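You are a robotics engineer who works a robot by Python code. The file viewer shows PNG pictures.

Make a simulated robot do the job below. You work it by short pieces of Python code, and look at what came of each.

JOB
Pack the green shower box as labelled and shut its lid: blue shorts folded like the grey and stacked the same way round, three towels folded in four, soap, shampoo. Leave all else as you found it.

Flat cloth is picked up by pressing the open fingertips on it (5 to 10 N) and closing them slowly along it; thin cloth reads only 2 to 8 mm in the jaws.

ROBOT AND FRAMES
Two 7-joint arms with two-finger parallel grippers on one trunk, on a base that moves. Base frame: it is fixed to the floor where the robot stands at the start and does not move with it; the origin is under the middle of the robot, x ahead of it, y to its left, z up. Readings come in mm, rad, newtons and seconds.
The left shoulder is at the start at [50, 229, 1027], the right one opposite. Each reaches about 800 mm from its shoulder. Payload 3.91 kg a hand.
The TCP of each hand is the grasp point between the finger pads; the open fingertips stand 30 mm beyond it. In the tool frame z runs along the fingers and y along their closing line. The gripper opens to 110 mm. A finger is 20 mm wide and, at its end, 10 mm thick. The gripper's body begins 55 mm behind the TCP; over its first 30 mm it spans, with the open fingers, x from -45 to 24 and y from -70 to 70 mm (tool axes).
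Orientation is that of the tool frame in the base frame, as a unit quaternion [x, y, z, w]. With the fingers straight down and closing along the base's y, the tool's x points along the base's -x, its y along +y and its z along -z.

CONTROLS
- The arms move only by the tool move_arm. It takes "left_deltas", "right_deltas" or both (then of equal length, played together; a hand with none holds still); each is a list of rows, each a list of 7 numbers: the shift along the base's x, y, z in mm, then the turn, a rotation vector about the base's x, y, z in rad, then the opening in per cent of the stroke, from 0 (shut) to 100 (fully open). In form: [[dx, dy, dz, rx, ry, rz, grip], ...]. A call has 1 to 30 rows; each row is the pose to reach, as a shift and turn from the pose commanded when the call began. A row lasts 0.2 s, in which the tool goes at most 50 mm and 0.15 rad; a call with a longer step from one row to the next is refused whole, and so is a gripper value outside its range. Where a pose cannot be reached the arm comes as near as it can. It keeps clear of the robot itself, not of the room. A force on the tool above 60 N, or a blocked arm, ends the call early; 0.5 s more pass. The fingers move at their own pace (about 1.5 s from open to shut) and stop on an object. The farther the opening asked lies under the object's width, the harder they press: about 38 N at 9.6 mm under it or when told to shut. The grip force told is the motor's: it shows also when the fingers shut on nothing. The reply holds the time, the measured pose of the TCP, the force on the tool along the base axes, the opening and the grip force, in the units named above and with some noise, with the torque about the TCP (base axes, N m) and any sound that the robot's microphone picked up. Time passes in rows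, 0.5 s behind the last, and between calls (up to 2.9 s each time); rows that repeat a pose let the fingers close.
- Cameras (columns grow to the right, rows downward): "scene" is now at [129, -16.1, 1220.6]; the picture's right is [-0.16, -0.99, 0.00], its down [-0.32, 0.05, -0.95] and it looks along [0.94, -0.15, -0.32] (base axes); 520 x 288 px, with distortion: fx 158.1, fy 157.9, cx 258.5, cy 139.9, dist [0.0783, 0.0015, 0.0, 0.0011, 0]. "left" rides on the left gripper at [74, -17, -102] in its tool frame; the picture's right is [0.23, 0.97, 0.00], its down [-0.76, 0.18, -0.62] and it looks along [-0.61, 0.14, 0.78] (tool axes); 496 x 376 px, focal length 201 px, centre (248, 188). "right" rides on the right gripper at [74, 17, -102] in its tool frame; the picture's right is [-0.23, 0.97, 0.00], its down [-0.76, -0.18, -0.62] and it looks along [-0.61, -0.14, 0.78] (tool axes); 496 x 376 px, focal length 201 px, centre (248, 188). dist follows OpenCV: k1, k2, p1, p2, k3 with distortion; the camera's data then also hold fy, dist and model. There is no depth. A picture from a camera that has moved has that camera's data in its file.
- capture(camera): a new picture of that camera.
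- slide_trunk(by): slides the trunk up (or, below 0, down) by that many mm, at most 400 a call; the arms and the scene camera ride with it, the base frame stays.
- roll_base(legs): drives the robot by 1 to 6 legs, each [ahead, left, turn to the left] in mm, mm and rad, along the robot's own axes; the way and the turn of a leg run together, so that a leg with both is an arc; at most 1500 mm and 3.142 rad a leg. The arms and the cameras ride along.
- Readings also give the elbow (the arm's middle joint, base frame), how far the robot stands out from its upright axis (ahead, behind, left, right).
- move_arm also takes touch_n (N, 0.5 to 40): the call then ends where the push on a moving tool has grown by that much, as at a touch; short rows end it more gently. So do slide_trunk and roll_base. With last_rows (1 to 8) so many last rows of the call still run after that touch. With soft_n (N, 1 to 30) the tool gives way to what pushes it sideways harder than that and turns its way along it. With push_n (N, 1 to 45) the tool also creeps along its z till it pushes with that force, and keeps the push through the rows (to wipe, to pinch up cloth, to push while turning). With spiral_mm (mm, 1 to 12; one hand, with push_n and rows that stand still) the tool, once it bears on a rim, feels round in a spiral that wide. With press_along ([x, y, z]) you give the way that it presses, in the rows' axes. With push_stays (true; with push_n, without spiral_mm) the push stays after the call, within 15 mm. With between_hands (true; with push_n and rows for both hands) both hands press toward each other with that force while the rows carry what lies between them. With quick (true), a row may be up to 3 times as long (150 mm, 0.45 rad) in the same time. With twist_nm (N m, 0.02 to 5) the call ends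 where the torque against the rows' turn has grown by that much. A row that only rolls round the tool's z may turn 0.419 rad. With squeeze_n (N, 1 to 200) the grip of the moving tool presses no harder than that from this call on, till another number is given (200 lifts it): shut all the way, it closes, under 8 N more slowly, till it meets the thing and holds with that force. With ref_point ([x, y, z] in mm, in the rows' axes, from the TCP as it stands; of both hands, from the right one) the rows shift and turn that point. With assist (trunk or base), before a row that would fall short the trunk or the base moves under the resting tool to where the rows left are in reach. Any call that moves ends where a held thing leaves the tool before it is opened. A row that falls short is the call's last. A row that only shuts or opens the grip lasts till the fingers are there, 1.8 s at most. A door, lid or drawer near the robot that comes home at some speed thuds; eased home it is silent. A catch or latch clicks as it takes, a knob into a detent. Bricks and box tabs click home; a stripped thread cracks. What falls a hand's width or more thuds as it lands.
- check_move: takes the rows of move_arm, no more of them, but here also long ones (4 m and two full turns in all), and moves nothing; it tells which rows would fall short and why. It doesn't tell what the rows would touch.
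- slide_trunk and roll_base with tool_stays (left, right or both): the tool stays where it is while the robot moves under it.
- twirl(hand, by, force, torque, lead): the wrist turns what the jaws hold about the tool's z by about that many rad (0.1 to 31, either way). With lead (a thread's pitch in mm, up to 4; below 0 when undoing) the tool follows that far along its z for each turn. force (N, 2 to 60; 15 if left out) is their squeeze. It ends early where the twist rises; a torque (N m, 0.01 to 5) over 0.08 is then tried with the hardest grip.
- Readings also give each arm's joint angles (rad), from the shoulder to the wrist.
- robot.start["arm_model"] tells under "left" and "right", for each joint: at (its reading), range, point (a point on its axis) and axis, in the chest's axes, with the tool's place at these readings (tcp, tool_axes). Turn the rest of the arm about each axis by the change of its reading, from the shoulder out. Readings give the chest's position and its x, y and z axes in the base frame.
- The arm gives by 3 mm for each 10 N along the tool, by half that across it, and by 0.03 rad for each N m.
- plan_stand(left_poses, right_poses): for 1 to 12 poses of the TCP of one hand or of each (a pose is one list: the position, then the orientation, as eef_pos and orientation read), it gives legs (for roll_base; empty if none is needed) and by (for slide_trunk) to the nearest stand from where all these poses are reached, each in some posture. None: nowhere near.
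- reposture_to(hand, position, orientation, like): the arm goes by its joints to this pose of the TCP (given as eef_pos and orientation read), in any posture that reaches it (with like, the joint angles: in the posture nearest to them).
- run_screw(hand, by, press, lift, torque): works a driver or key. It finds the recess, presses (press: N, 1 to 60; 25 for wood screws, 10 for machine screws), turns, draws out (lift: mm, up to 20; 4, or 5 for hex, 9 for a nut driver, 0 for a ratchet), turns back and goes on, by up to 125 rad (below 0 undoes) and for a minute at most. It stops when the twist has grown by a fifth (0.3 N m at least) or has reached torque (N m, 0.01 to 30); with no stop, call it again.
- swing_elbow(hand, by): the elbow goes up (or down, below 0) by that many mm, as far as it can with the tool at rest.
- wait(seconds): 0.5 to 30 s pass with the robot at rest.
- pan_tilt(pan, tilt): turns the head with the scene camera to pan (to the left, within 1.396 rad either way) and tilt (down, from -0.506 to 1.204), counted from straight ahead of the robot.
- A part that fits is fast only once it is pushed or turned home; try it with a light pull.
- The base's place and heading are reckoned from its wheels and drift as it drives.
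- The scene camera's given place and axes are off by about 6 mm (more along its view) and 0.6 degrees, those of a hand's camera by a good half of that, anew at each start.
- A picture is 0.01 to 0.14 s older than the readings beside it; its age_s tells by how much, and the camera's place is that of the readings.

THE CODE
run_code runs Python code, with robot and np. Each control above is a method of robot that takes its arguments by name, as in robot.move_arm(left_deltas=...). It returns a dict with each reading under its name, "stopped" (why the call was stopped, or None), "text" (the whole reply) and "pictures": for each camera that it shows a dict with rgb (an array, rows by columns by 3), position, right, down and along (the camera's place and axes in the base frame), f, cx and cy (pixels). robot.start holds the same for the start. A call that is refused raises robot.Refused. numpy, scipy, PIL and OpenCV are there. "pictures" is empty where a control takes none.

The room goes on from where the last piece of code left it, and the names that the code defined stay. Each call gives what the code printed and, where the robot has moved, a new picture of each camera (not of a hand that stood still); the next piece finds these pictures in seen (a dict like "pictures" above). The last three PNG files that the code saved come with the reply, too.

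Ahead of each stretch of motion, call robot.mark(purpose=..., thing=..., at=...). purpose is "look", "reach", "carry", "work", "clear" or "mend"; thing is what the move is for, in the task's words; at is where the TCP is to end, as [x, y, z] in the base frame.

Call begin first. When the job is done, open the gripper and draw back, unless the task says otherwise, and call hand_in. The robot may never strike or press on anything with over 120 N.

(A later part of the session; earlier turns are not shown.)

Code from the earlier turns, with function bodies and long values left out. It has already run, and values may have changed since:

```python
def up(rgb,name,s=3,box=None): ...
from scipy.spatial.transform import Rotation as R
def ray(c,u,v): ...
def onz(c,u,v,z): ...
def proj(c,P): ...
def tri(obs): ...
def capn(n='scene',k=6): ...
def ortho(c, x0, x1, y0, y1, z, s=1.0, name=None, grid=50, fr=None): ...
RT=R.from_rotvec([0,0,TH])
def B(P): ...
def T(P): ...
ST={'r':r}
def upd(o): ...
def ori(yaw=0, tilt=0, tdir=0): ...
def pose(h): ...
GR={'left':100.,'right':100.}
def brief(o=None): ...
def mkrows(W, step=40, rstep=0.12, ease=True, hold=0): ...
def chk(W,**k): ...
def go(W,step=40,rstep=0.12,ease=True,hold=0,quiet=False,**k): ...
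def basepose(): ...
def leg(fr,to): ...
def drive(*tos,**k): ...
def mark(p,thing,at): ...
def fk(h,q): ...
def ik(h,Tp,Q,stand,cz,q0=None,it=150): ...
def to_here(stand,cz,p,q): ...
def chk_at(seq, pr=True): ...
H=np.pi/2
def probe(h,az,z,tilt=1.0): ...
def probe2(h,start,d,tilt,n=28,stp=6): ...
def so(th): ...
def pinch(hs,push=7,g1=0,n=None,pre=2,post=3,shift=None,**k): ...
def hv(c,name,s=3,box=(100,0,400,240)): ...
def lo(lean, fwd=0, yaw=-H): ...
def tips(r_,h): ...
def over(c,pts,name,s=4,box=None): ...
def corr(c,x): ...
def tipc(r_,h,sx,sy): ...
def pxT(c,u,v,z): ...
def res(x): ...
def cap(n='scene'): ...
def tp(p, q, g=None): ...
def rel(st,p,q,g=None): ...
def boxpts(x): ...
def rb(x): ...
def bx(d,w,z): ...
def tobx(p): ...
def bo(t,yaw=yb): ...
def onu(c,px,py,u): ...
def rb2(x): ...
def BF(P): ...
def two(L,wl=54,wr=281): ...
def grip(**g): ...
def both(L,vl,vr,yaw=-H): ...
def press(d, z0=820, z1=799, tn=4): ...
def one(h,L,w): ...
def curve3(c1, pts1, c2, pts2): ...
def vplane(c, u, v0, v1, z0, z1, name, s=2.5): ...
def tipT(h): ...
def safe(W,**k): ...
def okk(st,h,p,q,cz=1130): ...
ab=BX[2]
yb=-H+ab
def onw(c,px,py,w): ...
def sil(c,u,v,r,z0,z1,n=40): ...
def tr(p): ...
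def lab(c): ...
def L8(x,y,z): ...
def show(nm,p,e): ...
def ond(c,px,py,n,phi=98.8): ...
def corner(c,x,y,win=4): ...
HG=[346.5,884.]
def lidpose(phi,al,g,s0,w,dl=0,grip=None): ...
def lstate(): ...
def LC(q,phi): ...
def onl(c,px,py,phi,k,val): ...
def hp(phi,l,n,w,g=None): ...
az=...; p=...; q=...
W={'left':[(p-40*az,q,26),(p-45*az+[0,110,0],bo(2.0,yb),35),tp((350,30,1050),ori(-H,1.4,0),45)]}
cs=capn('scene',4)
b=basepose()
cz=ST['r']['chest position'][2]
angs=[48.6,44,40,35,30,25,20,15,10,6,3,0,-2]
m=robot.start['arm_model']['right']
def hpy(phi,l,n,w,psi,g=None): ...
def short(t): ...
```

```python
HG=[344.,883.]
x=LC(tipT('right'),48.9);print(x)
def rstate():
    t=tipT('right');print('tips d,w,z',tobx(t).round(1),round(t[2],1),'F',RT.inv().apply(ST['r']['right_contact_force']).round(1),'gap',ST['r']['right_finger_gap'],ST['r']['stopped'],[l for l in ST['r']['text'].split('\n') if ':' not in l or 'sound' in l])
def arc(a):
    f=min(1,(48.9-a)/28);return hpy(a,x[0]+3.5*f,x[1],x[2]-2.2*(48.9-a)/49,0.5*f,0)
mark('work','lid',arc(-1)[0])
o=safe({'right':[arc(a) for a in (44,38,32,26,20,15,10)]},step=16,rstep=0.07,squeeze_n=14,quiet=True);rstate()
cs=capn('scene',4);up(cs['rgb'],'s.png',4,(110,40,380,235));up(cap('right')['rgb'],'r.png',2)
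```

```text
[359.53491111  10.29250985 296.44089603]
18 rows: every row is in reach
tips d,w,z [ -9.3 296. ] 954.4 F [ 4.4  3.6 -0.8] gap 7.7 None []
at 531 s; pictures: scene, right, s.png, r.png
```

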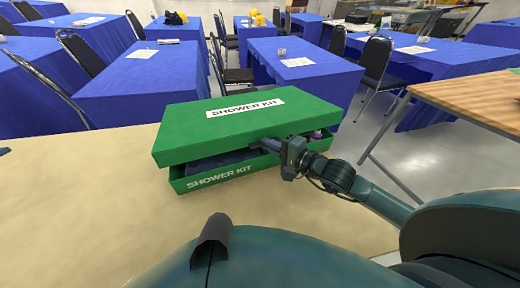

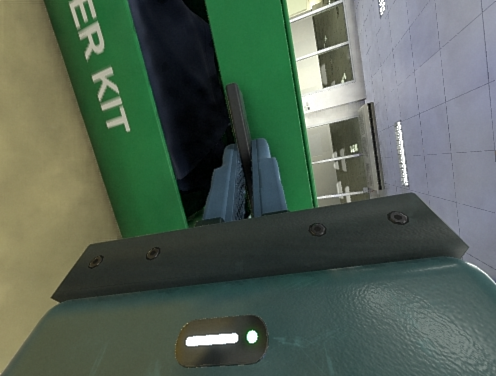

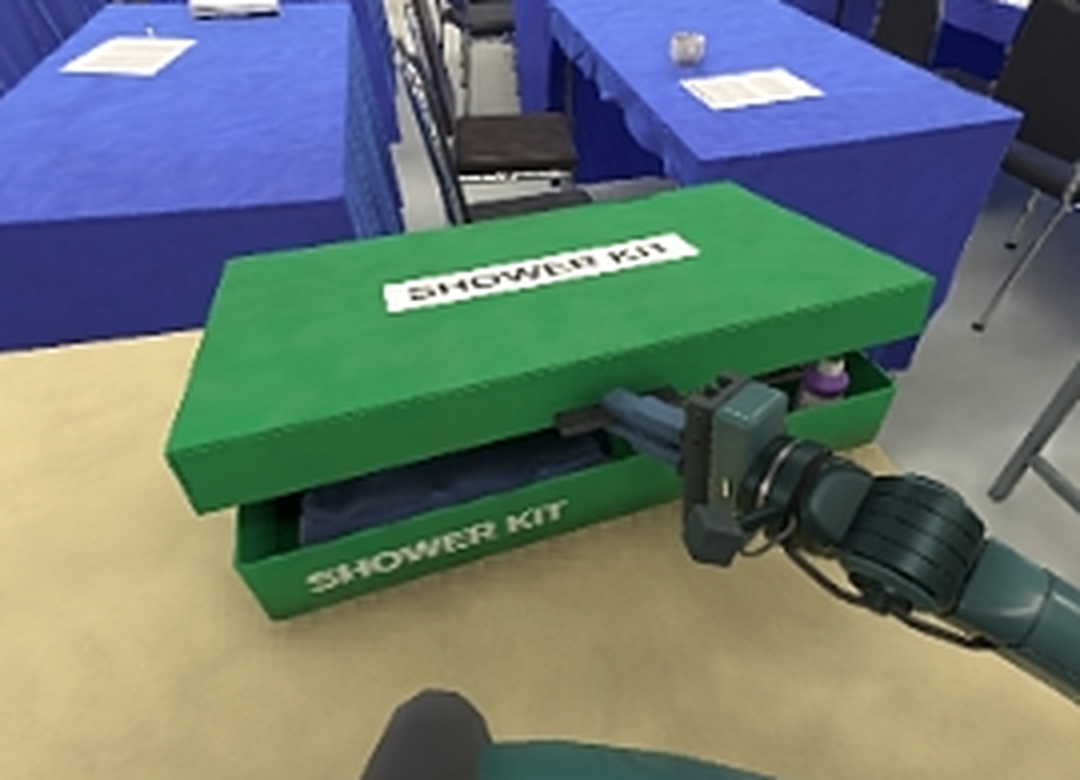

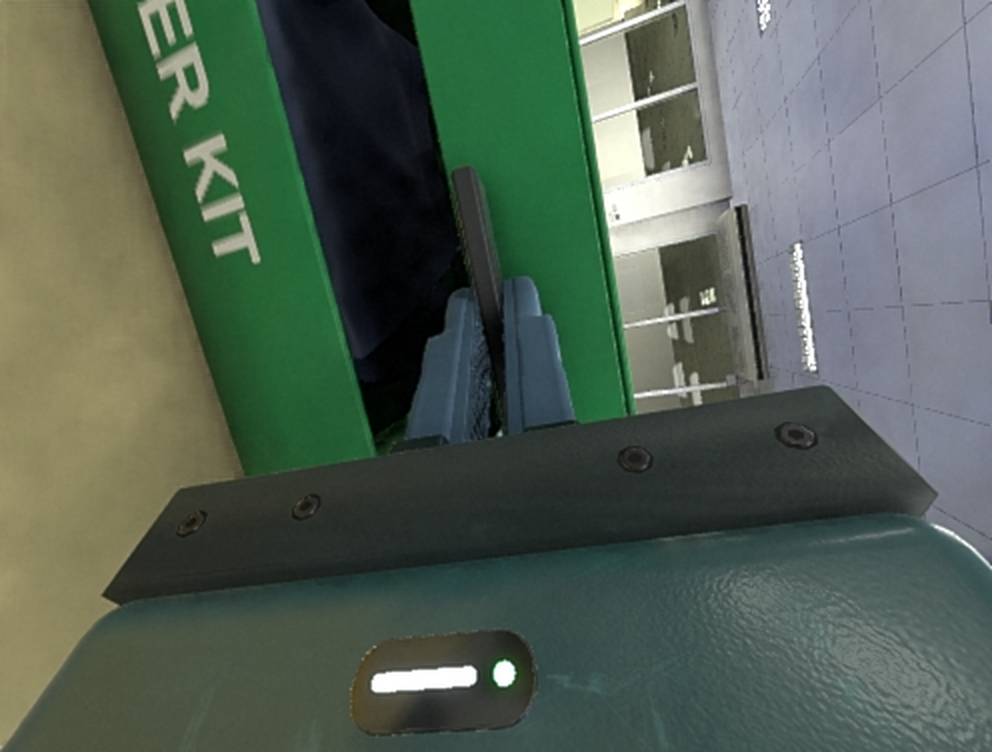

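```python
x[0]-=1.0;x[2]-=0.8
o=safe({'right':[arc(a) for a in (7,4,2)]},step=10,touch_n=7,quiet=True);rstate()
if not o['stopped']:
    o=safe({'right':[arc(a) for a in (0,-2.2)]},step=3,ease=False,touch_n=6,quiet=True);rstate()
print(o['text'][-400:])
cs=capn('scene',4);up(cs['rgb'],'s.png',4,(110,40,380,235));up(capn('right',3)['rgb'],'r.png',2)
```

```text
7 rows: every row is in reach
tips d,w,z [-17.3 295.6] 906.5 F [ 5.5  0.2 -0.4] gap 8.0 None []
10 rows: every row is in reach
tips d,w,z [-18.3 295. ] 895.3 F [ 0.3  3.5 -0.4] gap 8.0 stopped in row 7 (right hand): the force on the tool changed by as much as was asked; the commanded pose now lies on the row's line, as far along as the tool got []
351.7, -473.9, -0.213]
stands out: [500.0, 300.0, 590.0, 470.0]
chest position: [351.7, -472.5, 1129.6]
chest axes: [[0.9775, -0.211, -0.0001], [0.211, 0.9775, -0.0004], [0.0001, 0.0004, 1.0]]
head pan, tilt: [-0.25, 0.75]
stops so far: 1
stopped in row 7 (right hand): the force on the tool changed by as much as was asked; the commanded pose now lies on the row's line, as far along as the tool got
at 536 s; pictures: scene, right, s.png, r.png
```

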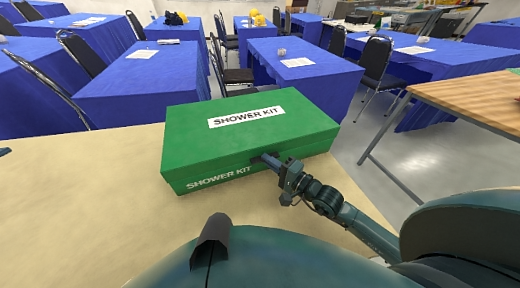

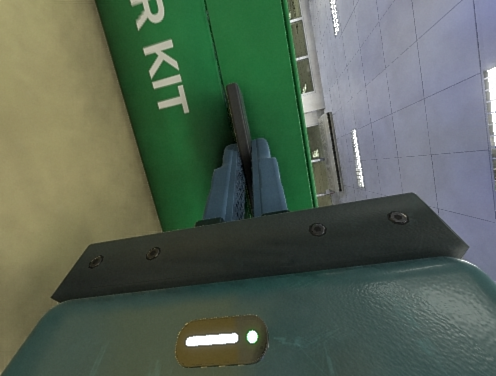

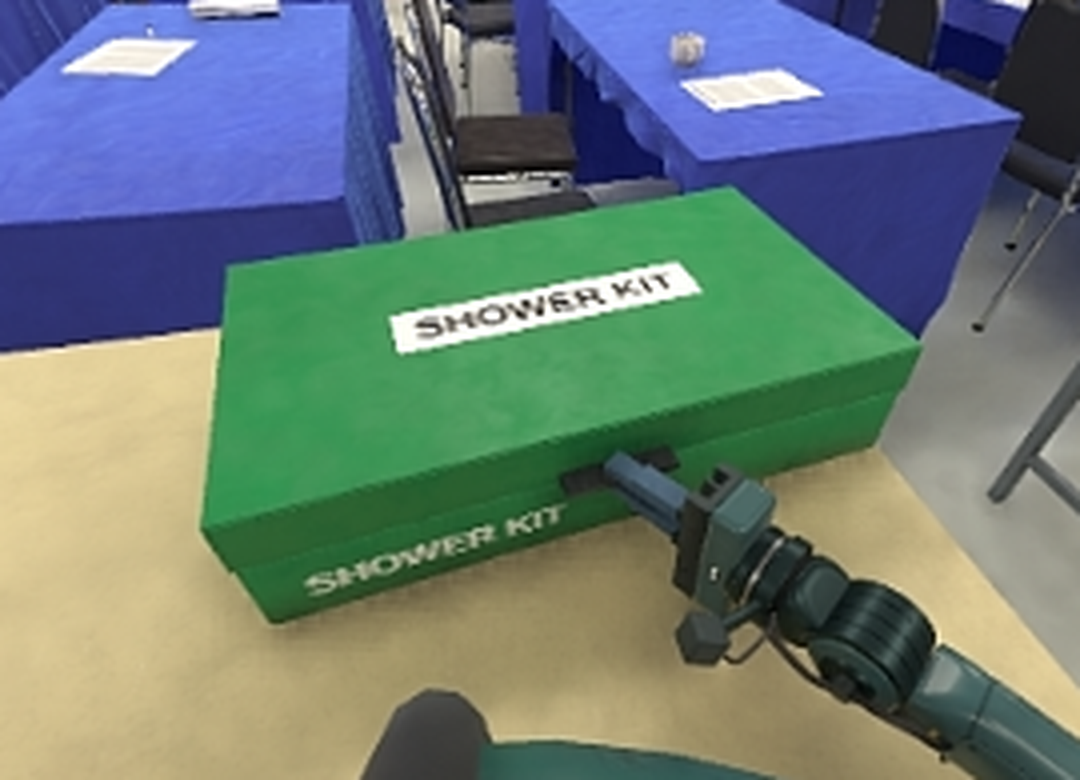

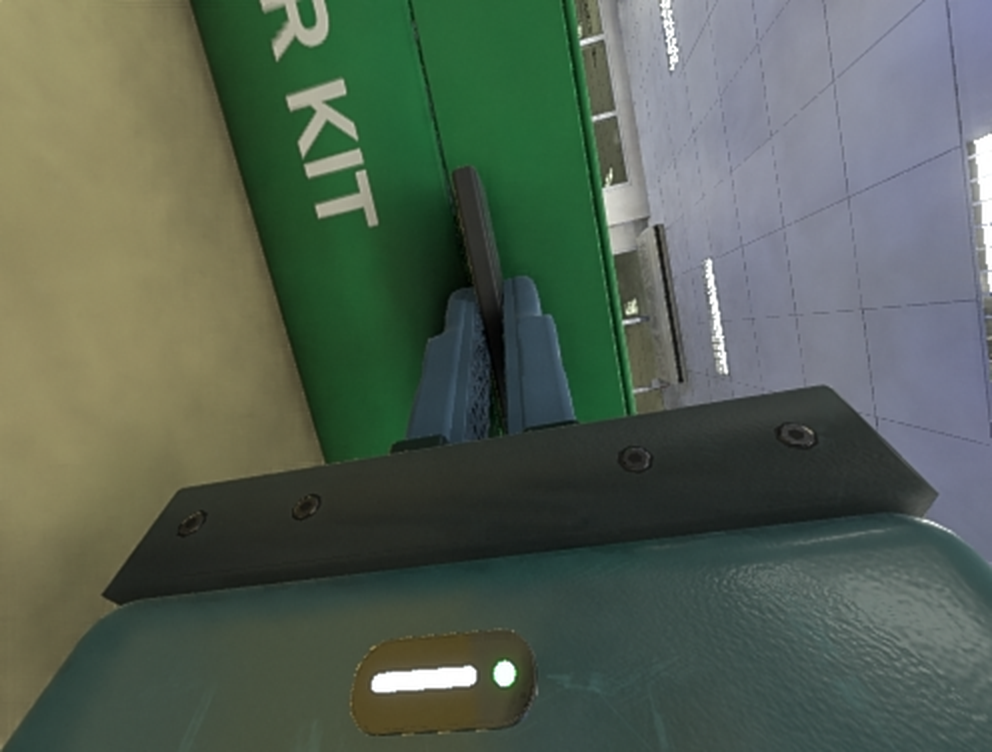

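```python
o=upd(robot.move_arm(right_deltas=[[0,0,-z,0,0,0,0] for z in (1,2,3,3,3)],touch_n=15));rstate();print(o.get('right_mean force'),o['text'][-250:])
cr=capn('right',4);up(cr['rgb'],'r.png',6,(150,0,310,150))
```

```text
tips d,w,z [-18.3 295. ] 895.2 F [0.1 3.4 5.4] gap 8.0 None []
[0.87, 3.39, 5.11] heading: [351.8, -474.0, -0.213]
stands out: [500.0, 300.0, 600.0, 470.0]
chest position: [351.5, -472.4, 1129.7]
chest axes: [[0.9774, -0.2112, 0.0003], [0.2112, 0.9774, -0.0005], [-0.0002, 0.0006, 1.0]]
head pan, tilt: [-0.25, 0.75]
stops so far: 1
at 537 s; pictures: scene, r.png
```

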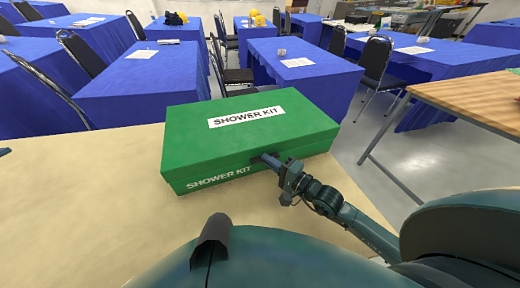

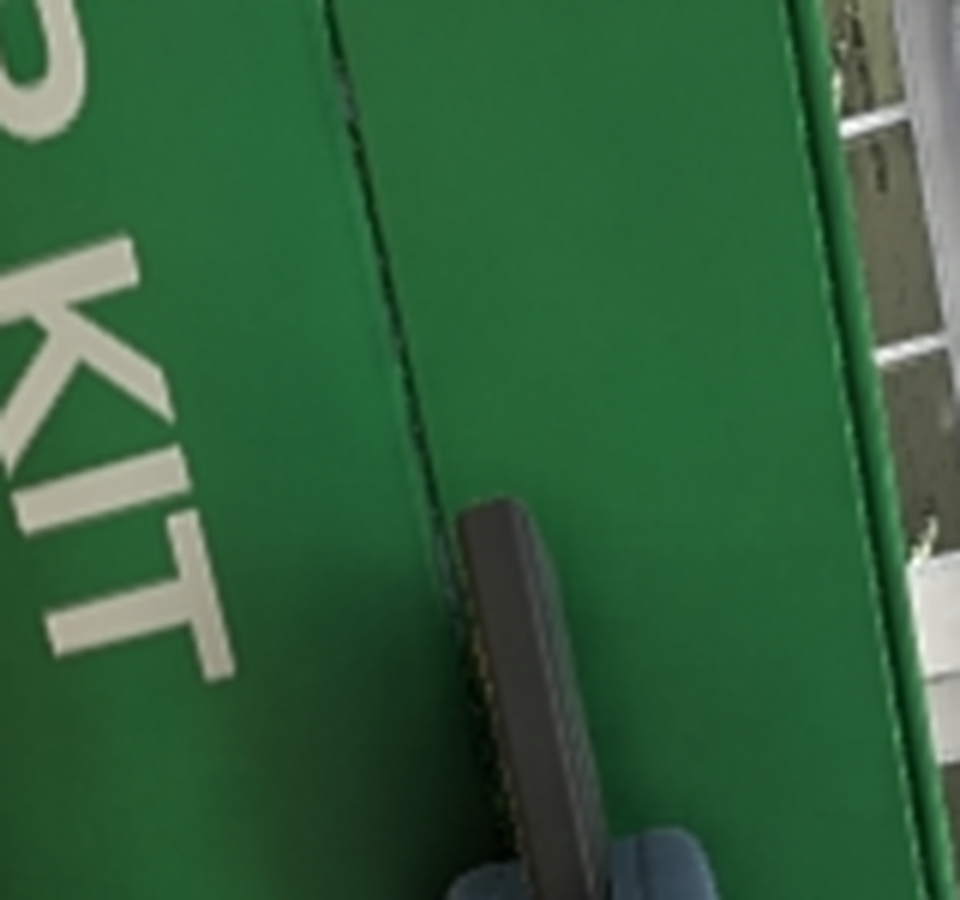

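```python
o=upd(robot.move_arm(right_deltas=[[0,0,-z,0,0,0,0] for z in (2,4,6,8,8,8)],touch_n=20));rstate();print(o.get('right_mean force'),o['text'][-200:])
cr=capn('right',4);up(cr['rgb'],'r.png',6,(150,0,310,150))
```

```text
tips d,w,z [-18.4 294.9] 895.3 F [-0.5  3.3 19.2] gap 8.0 None []
[0.12, 3.27, 19.14] 0, 300.0, 600.0, 470.0]
chest position: [350.7, -472.0, 1129.7]
chest axes: [[0.9774, -0.2112, 0.0013], [0.2112, 0.9774, -0.0008], [-0.0011, 0.0011, 1.0]]
head pan, tilt: [-0.25, 0.75]
stops so far: 1
at 538 s; pictures: scene, r.png
```

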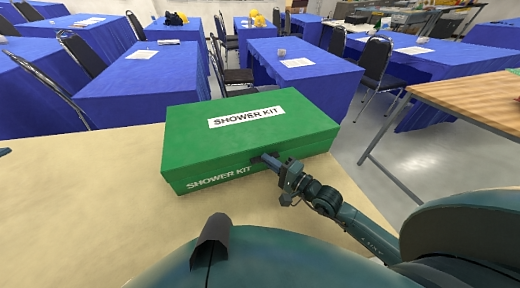

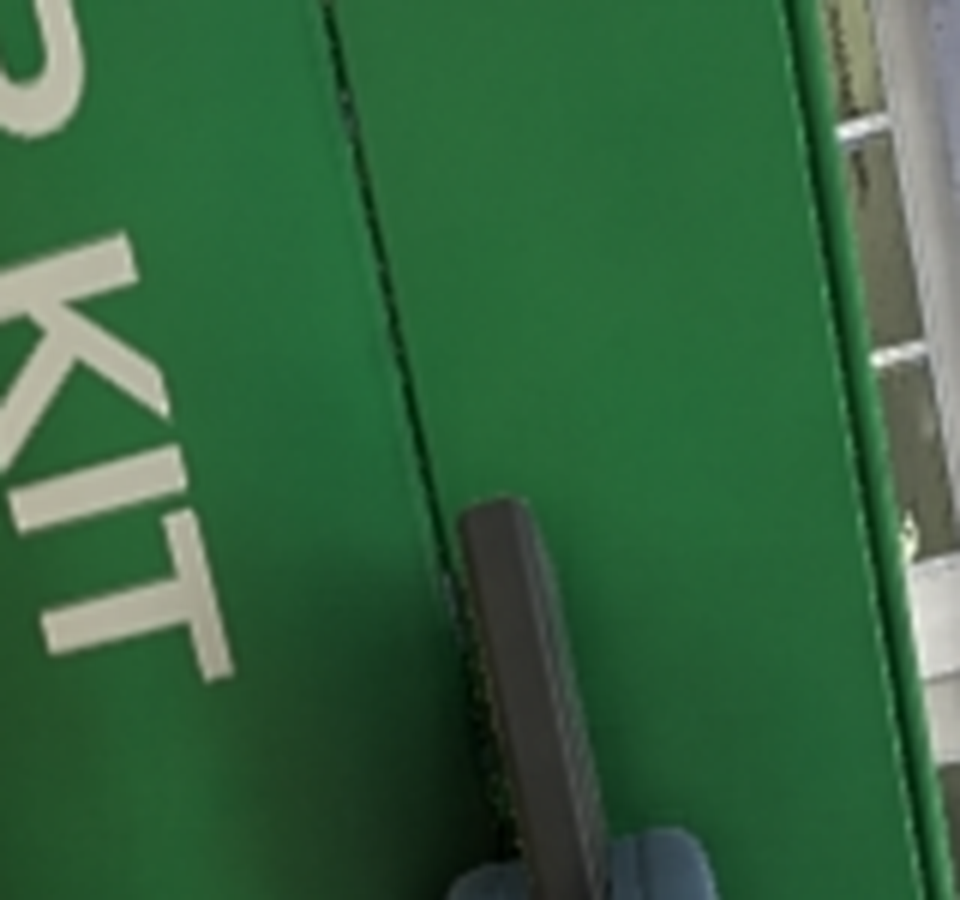

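```python
mark('clear','lid',[150,-680,1000])
o=upd(robot.move_arm(right_deltas=[[0,0,6,0,0,0,0],[0,0,10.5,0,0,0,0],[0,0,10.5,0,0,0,30]],squeeze_n=200));GR['right']=30;rstate()
p,q=pose('right');p=T(p);az=(RT.inv()*q).apply([0,0,1])
W={'right':[(p-42*az,q,35),(p-75*az+[0,-70,45],q,50),(p-90*az+[0,-130,100],q,60)]}
safe(W,step=30)
cs=capn('scene',8);up(cs['rgb'],'s.png',2.5);up(capn('right',3)['rgb'],'r.png',2);up(capn('left',3)['rgb'],'l.png',2)
```

```text
tips d,w,z [-18.1 293.8] 894.8 F [-0.9 -0.2 -0.6] gap 32.6 None []
9 rows: right hand would fall short: row 8, 9 (row 8: joint 1, 5 at its end (1 is at the shoulder); short by 14.0 mm and 0.0 rad; another posture of the arm reaches the last pose; with assist the robot looks for a place from which the rows are in reach)
NOT RUN
at 540 s; pictures: scene, right, s.png, r.png, l.png
```

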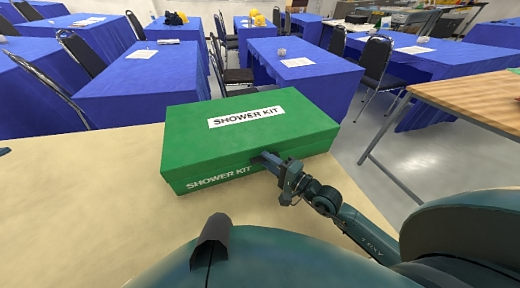

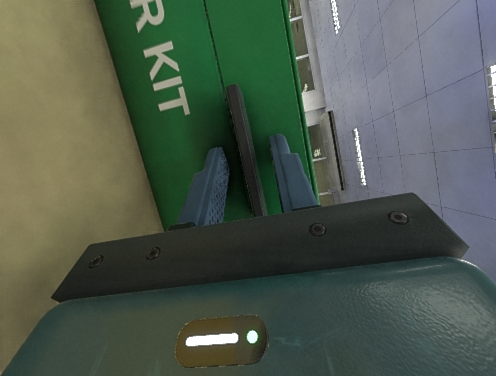

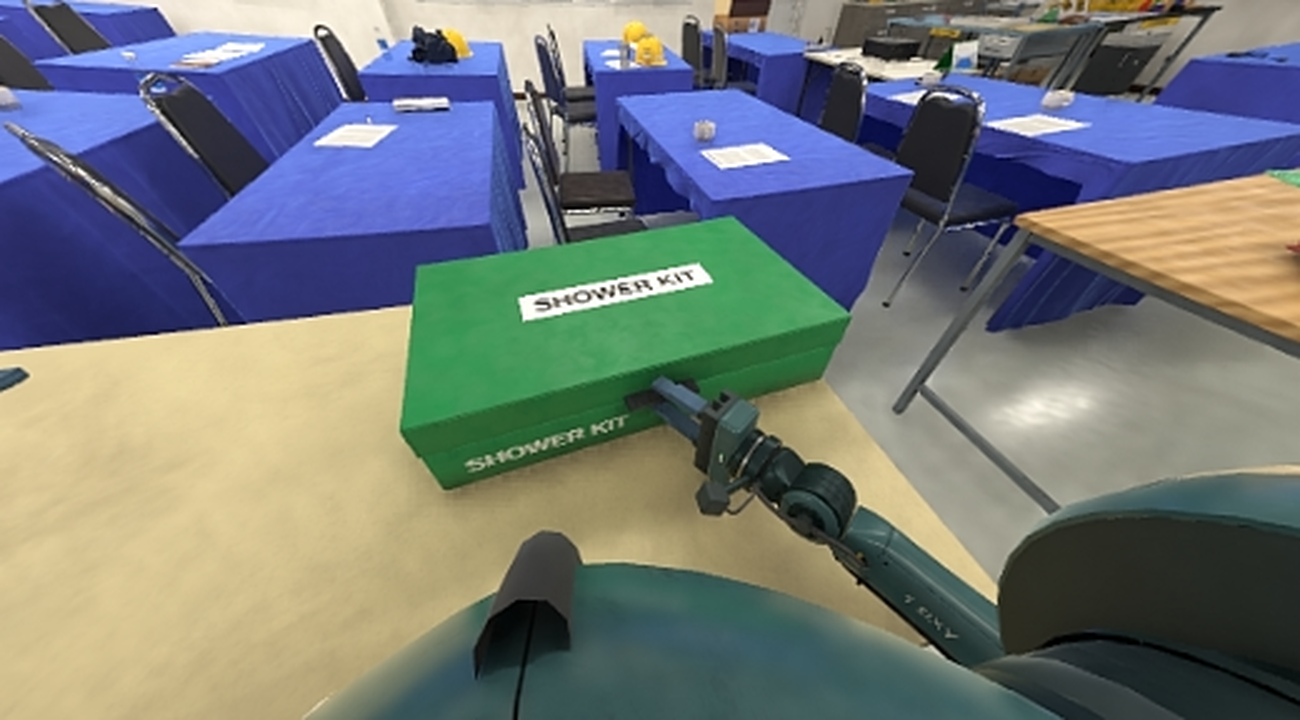

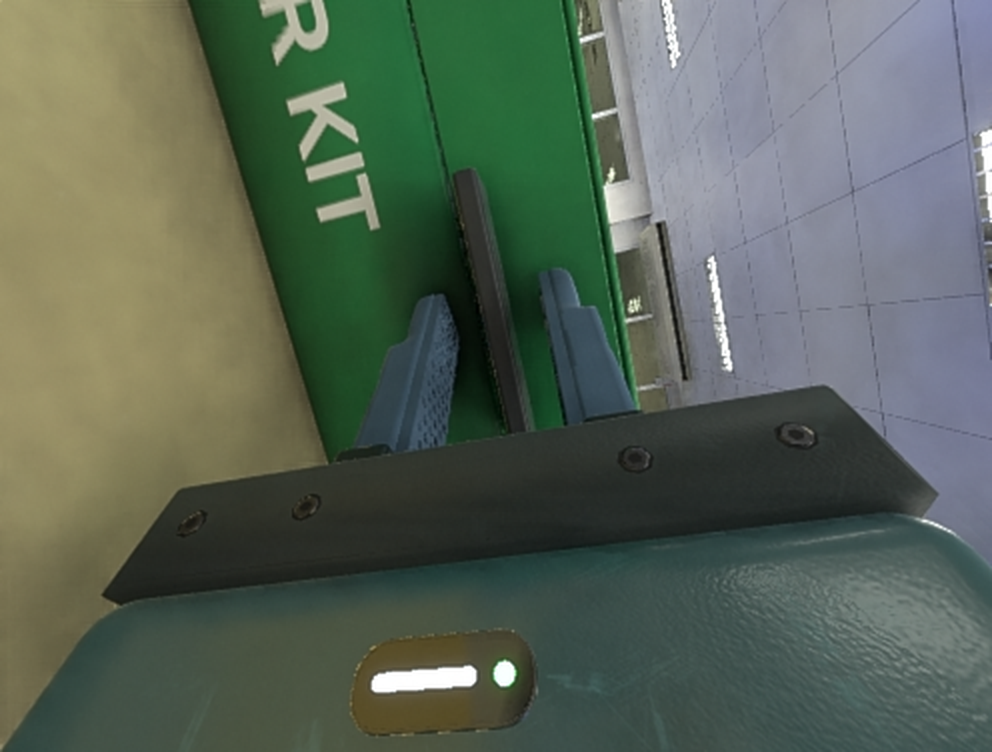

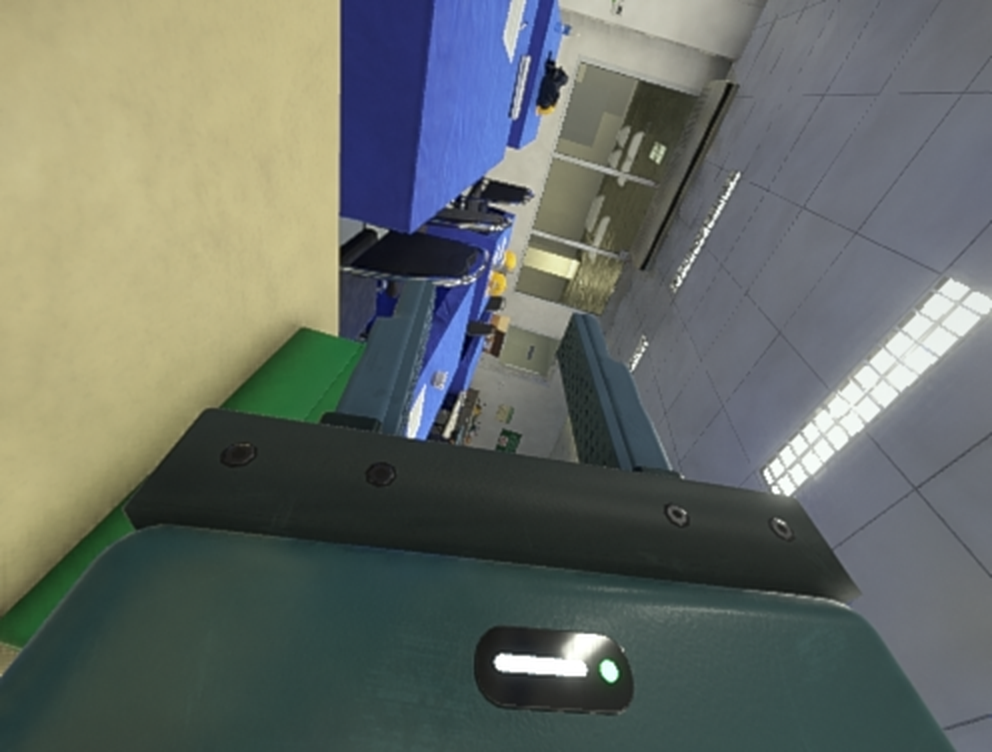

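```python
mark('clear','lid',p-45*az+[-180,0,15])
o=safe({'right':[(p-45*az+[0,0,5],q,50)]},step=25)
if o and not o['stopped']:
    o=upd(robot.roll_base(legs=[[-180,0,0]]));brief(o)
cs=capn('scene',8);up(cs['rgb'],'s.png',2.5);up(capn('right',3)['rgb'],'r.png',2)
```

```text
3 rows: every row is in reach
t=541.2 stopped=None
 left T[ 320.3   29.9 1055.7] z-axis[ 0.99  0.   -0.17] yaw -1.57 F[0.4, 0.6, -1.1] gap 50.6 gf 0.0 elbowT[-136.  152. 1141.] j[ 1.36  1.81 -1.55  2.26 -0.04 -0.49  0.05]
 right T[ 210.1 -555.4  899.9] z-axis[0.85 0.53 0.  ] yaw 1.15 F[-0.7, -0.1, -0.4] gap 54.7 gf 0.1 elbowT[-212. -805.  904.] j[-0.45  0.7  -0.23  2.3  -2.41  0.04 -1.82]
 base T[-156.5 -383.6] -0.045 chest z 1129 
 right joints allow a turn about the tool's z of: [4.887, -1.571] | stops so far: 1
t=542.5 stopped=None
 left T[ 141.6   34.7 1057.2] z-axis[ 0.99 -0.   -0.17] yaw -1.58 F[0.0, 0.1, -0.8] gap 50.6 gf 0.1 elbowT[-313.  158. 1141.] j[ 1.36  1.82 -1.55  2.26 -0.04 -0.49  0.05]
 right T[  29.5 -550.1  900.9] z-axis[0.85 0.53 0.01] yaw -4.67 F[-0.9, 0.3, -0.8] gap 54.7 gf 0.1 elbowT[-393. -798.  904.] j[-0.45  0.7  -0.23  2.3  -2.41  0.04 -1.82]
 base T[-336.1 -374.8] -0.046 chest z 1129 
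 stops so far: 1
at 543 s; pictures: scene, right, left, s.png, r.png
```

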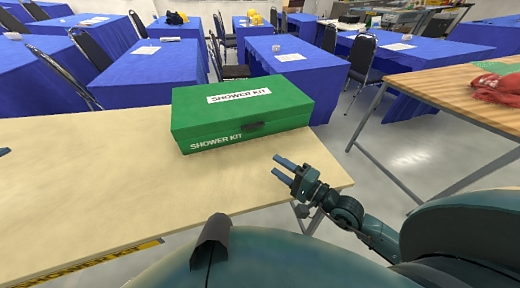

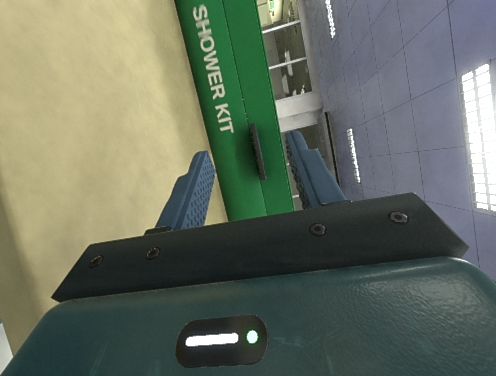

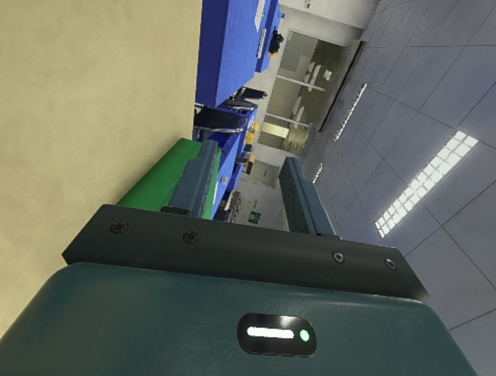

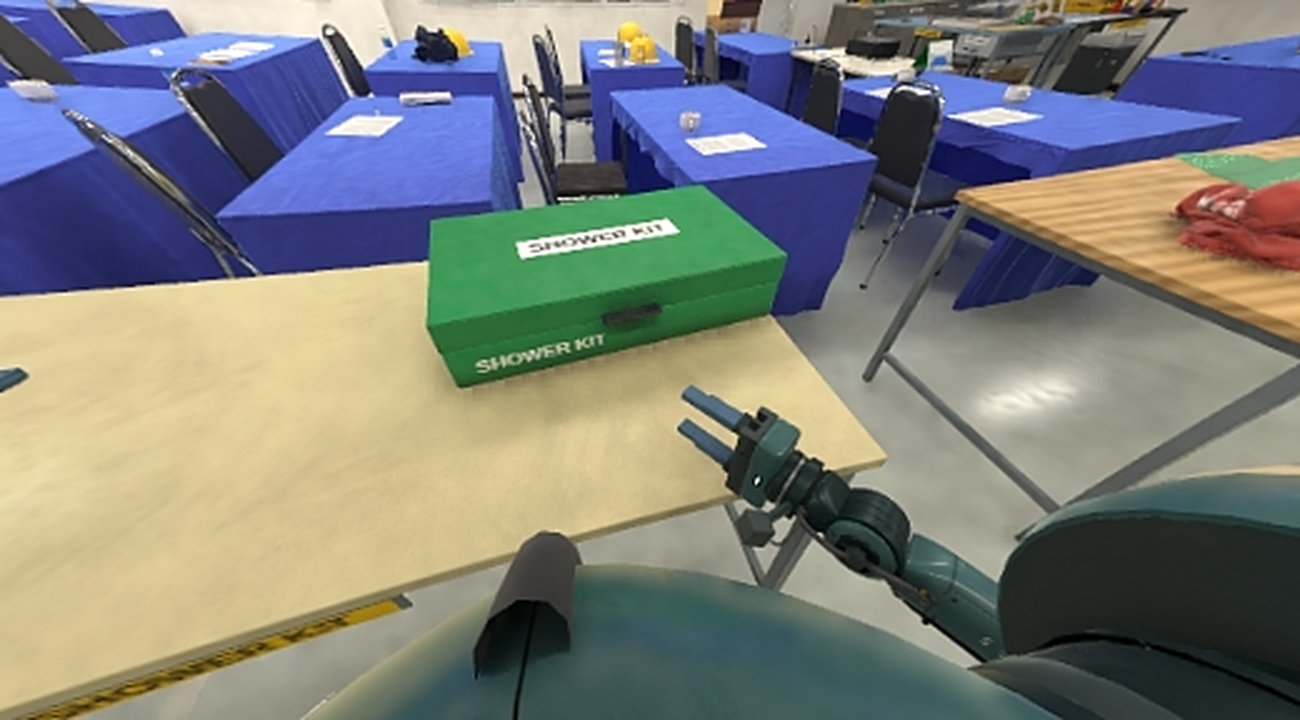

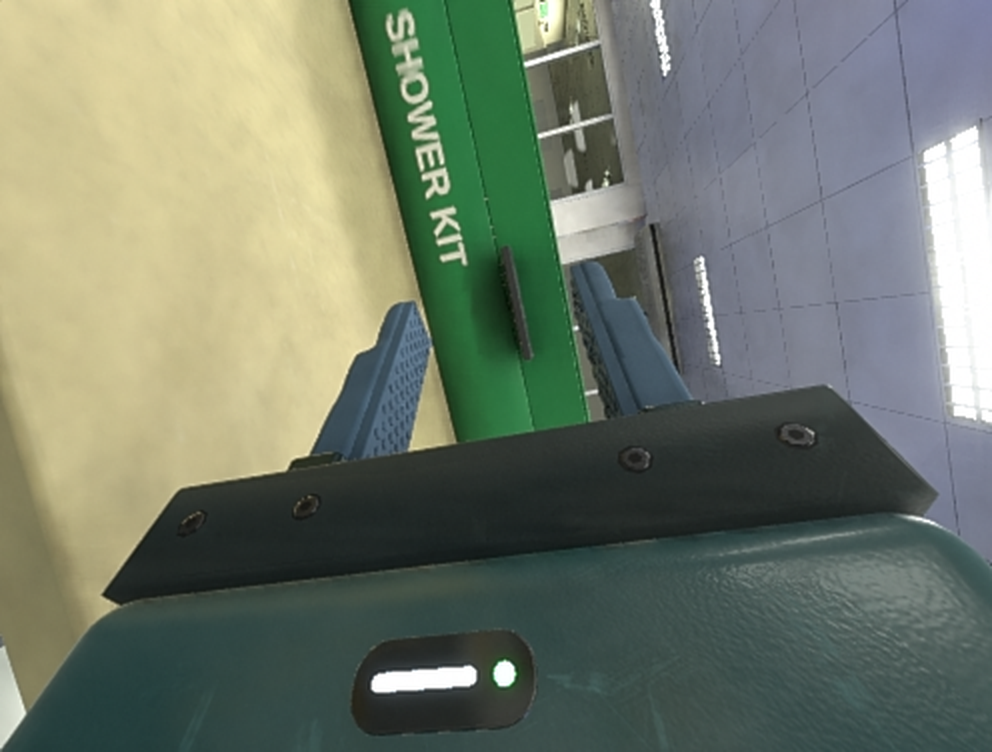

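Request:
hand_in()

```text
Handed in.
```

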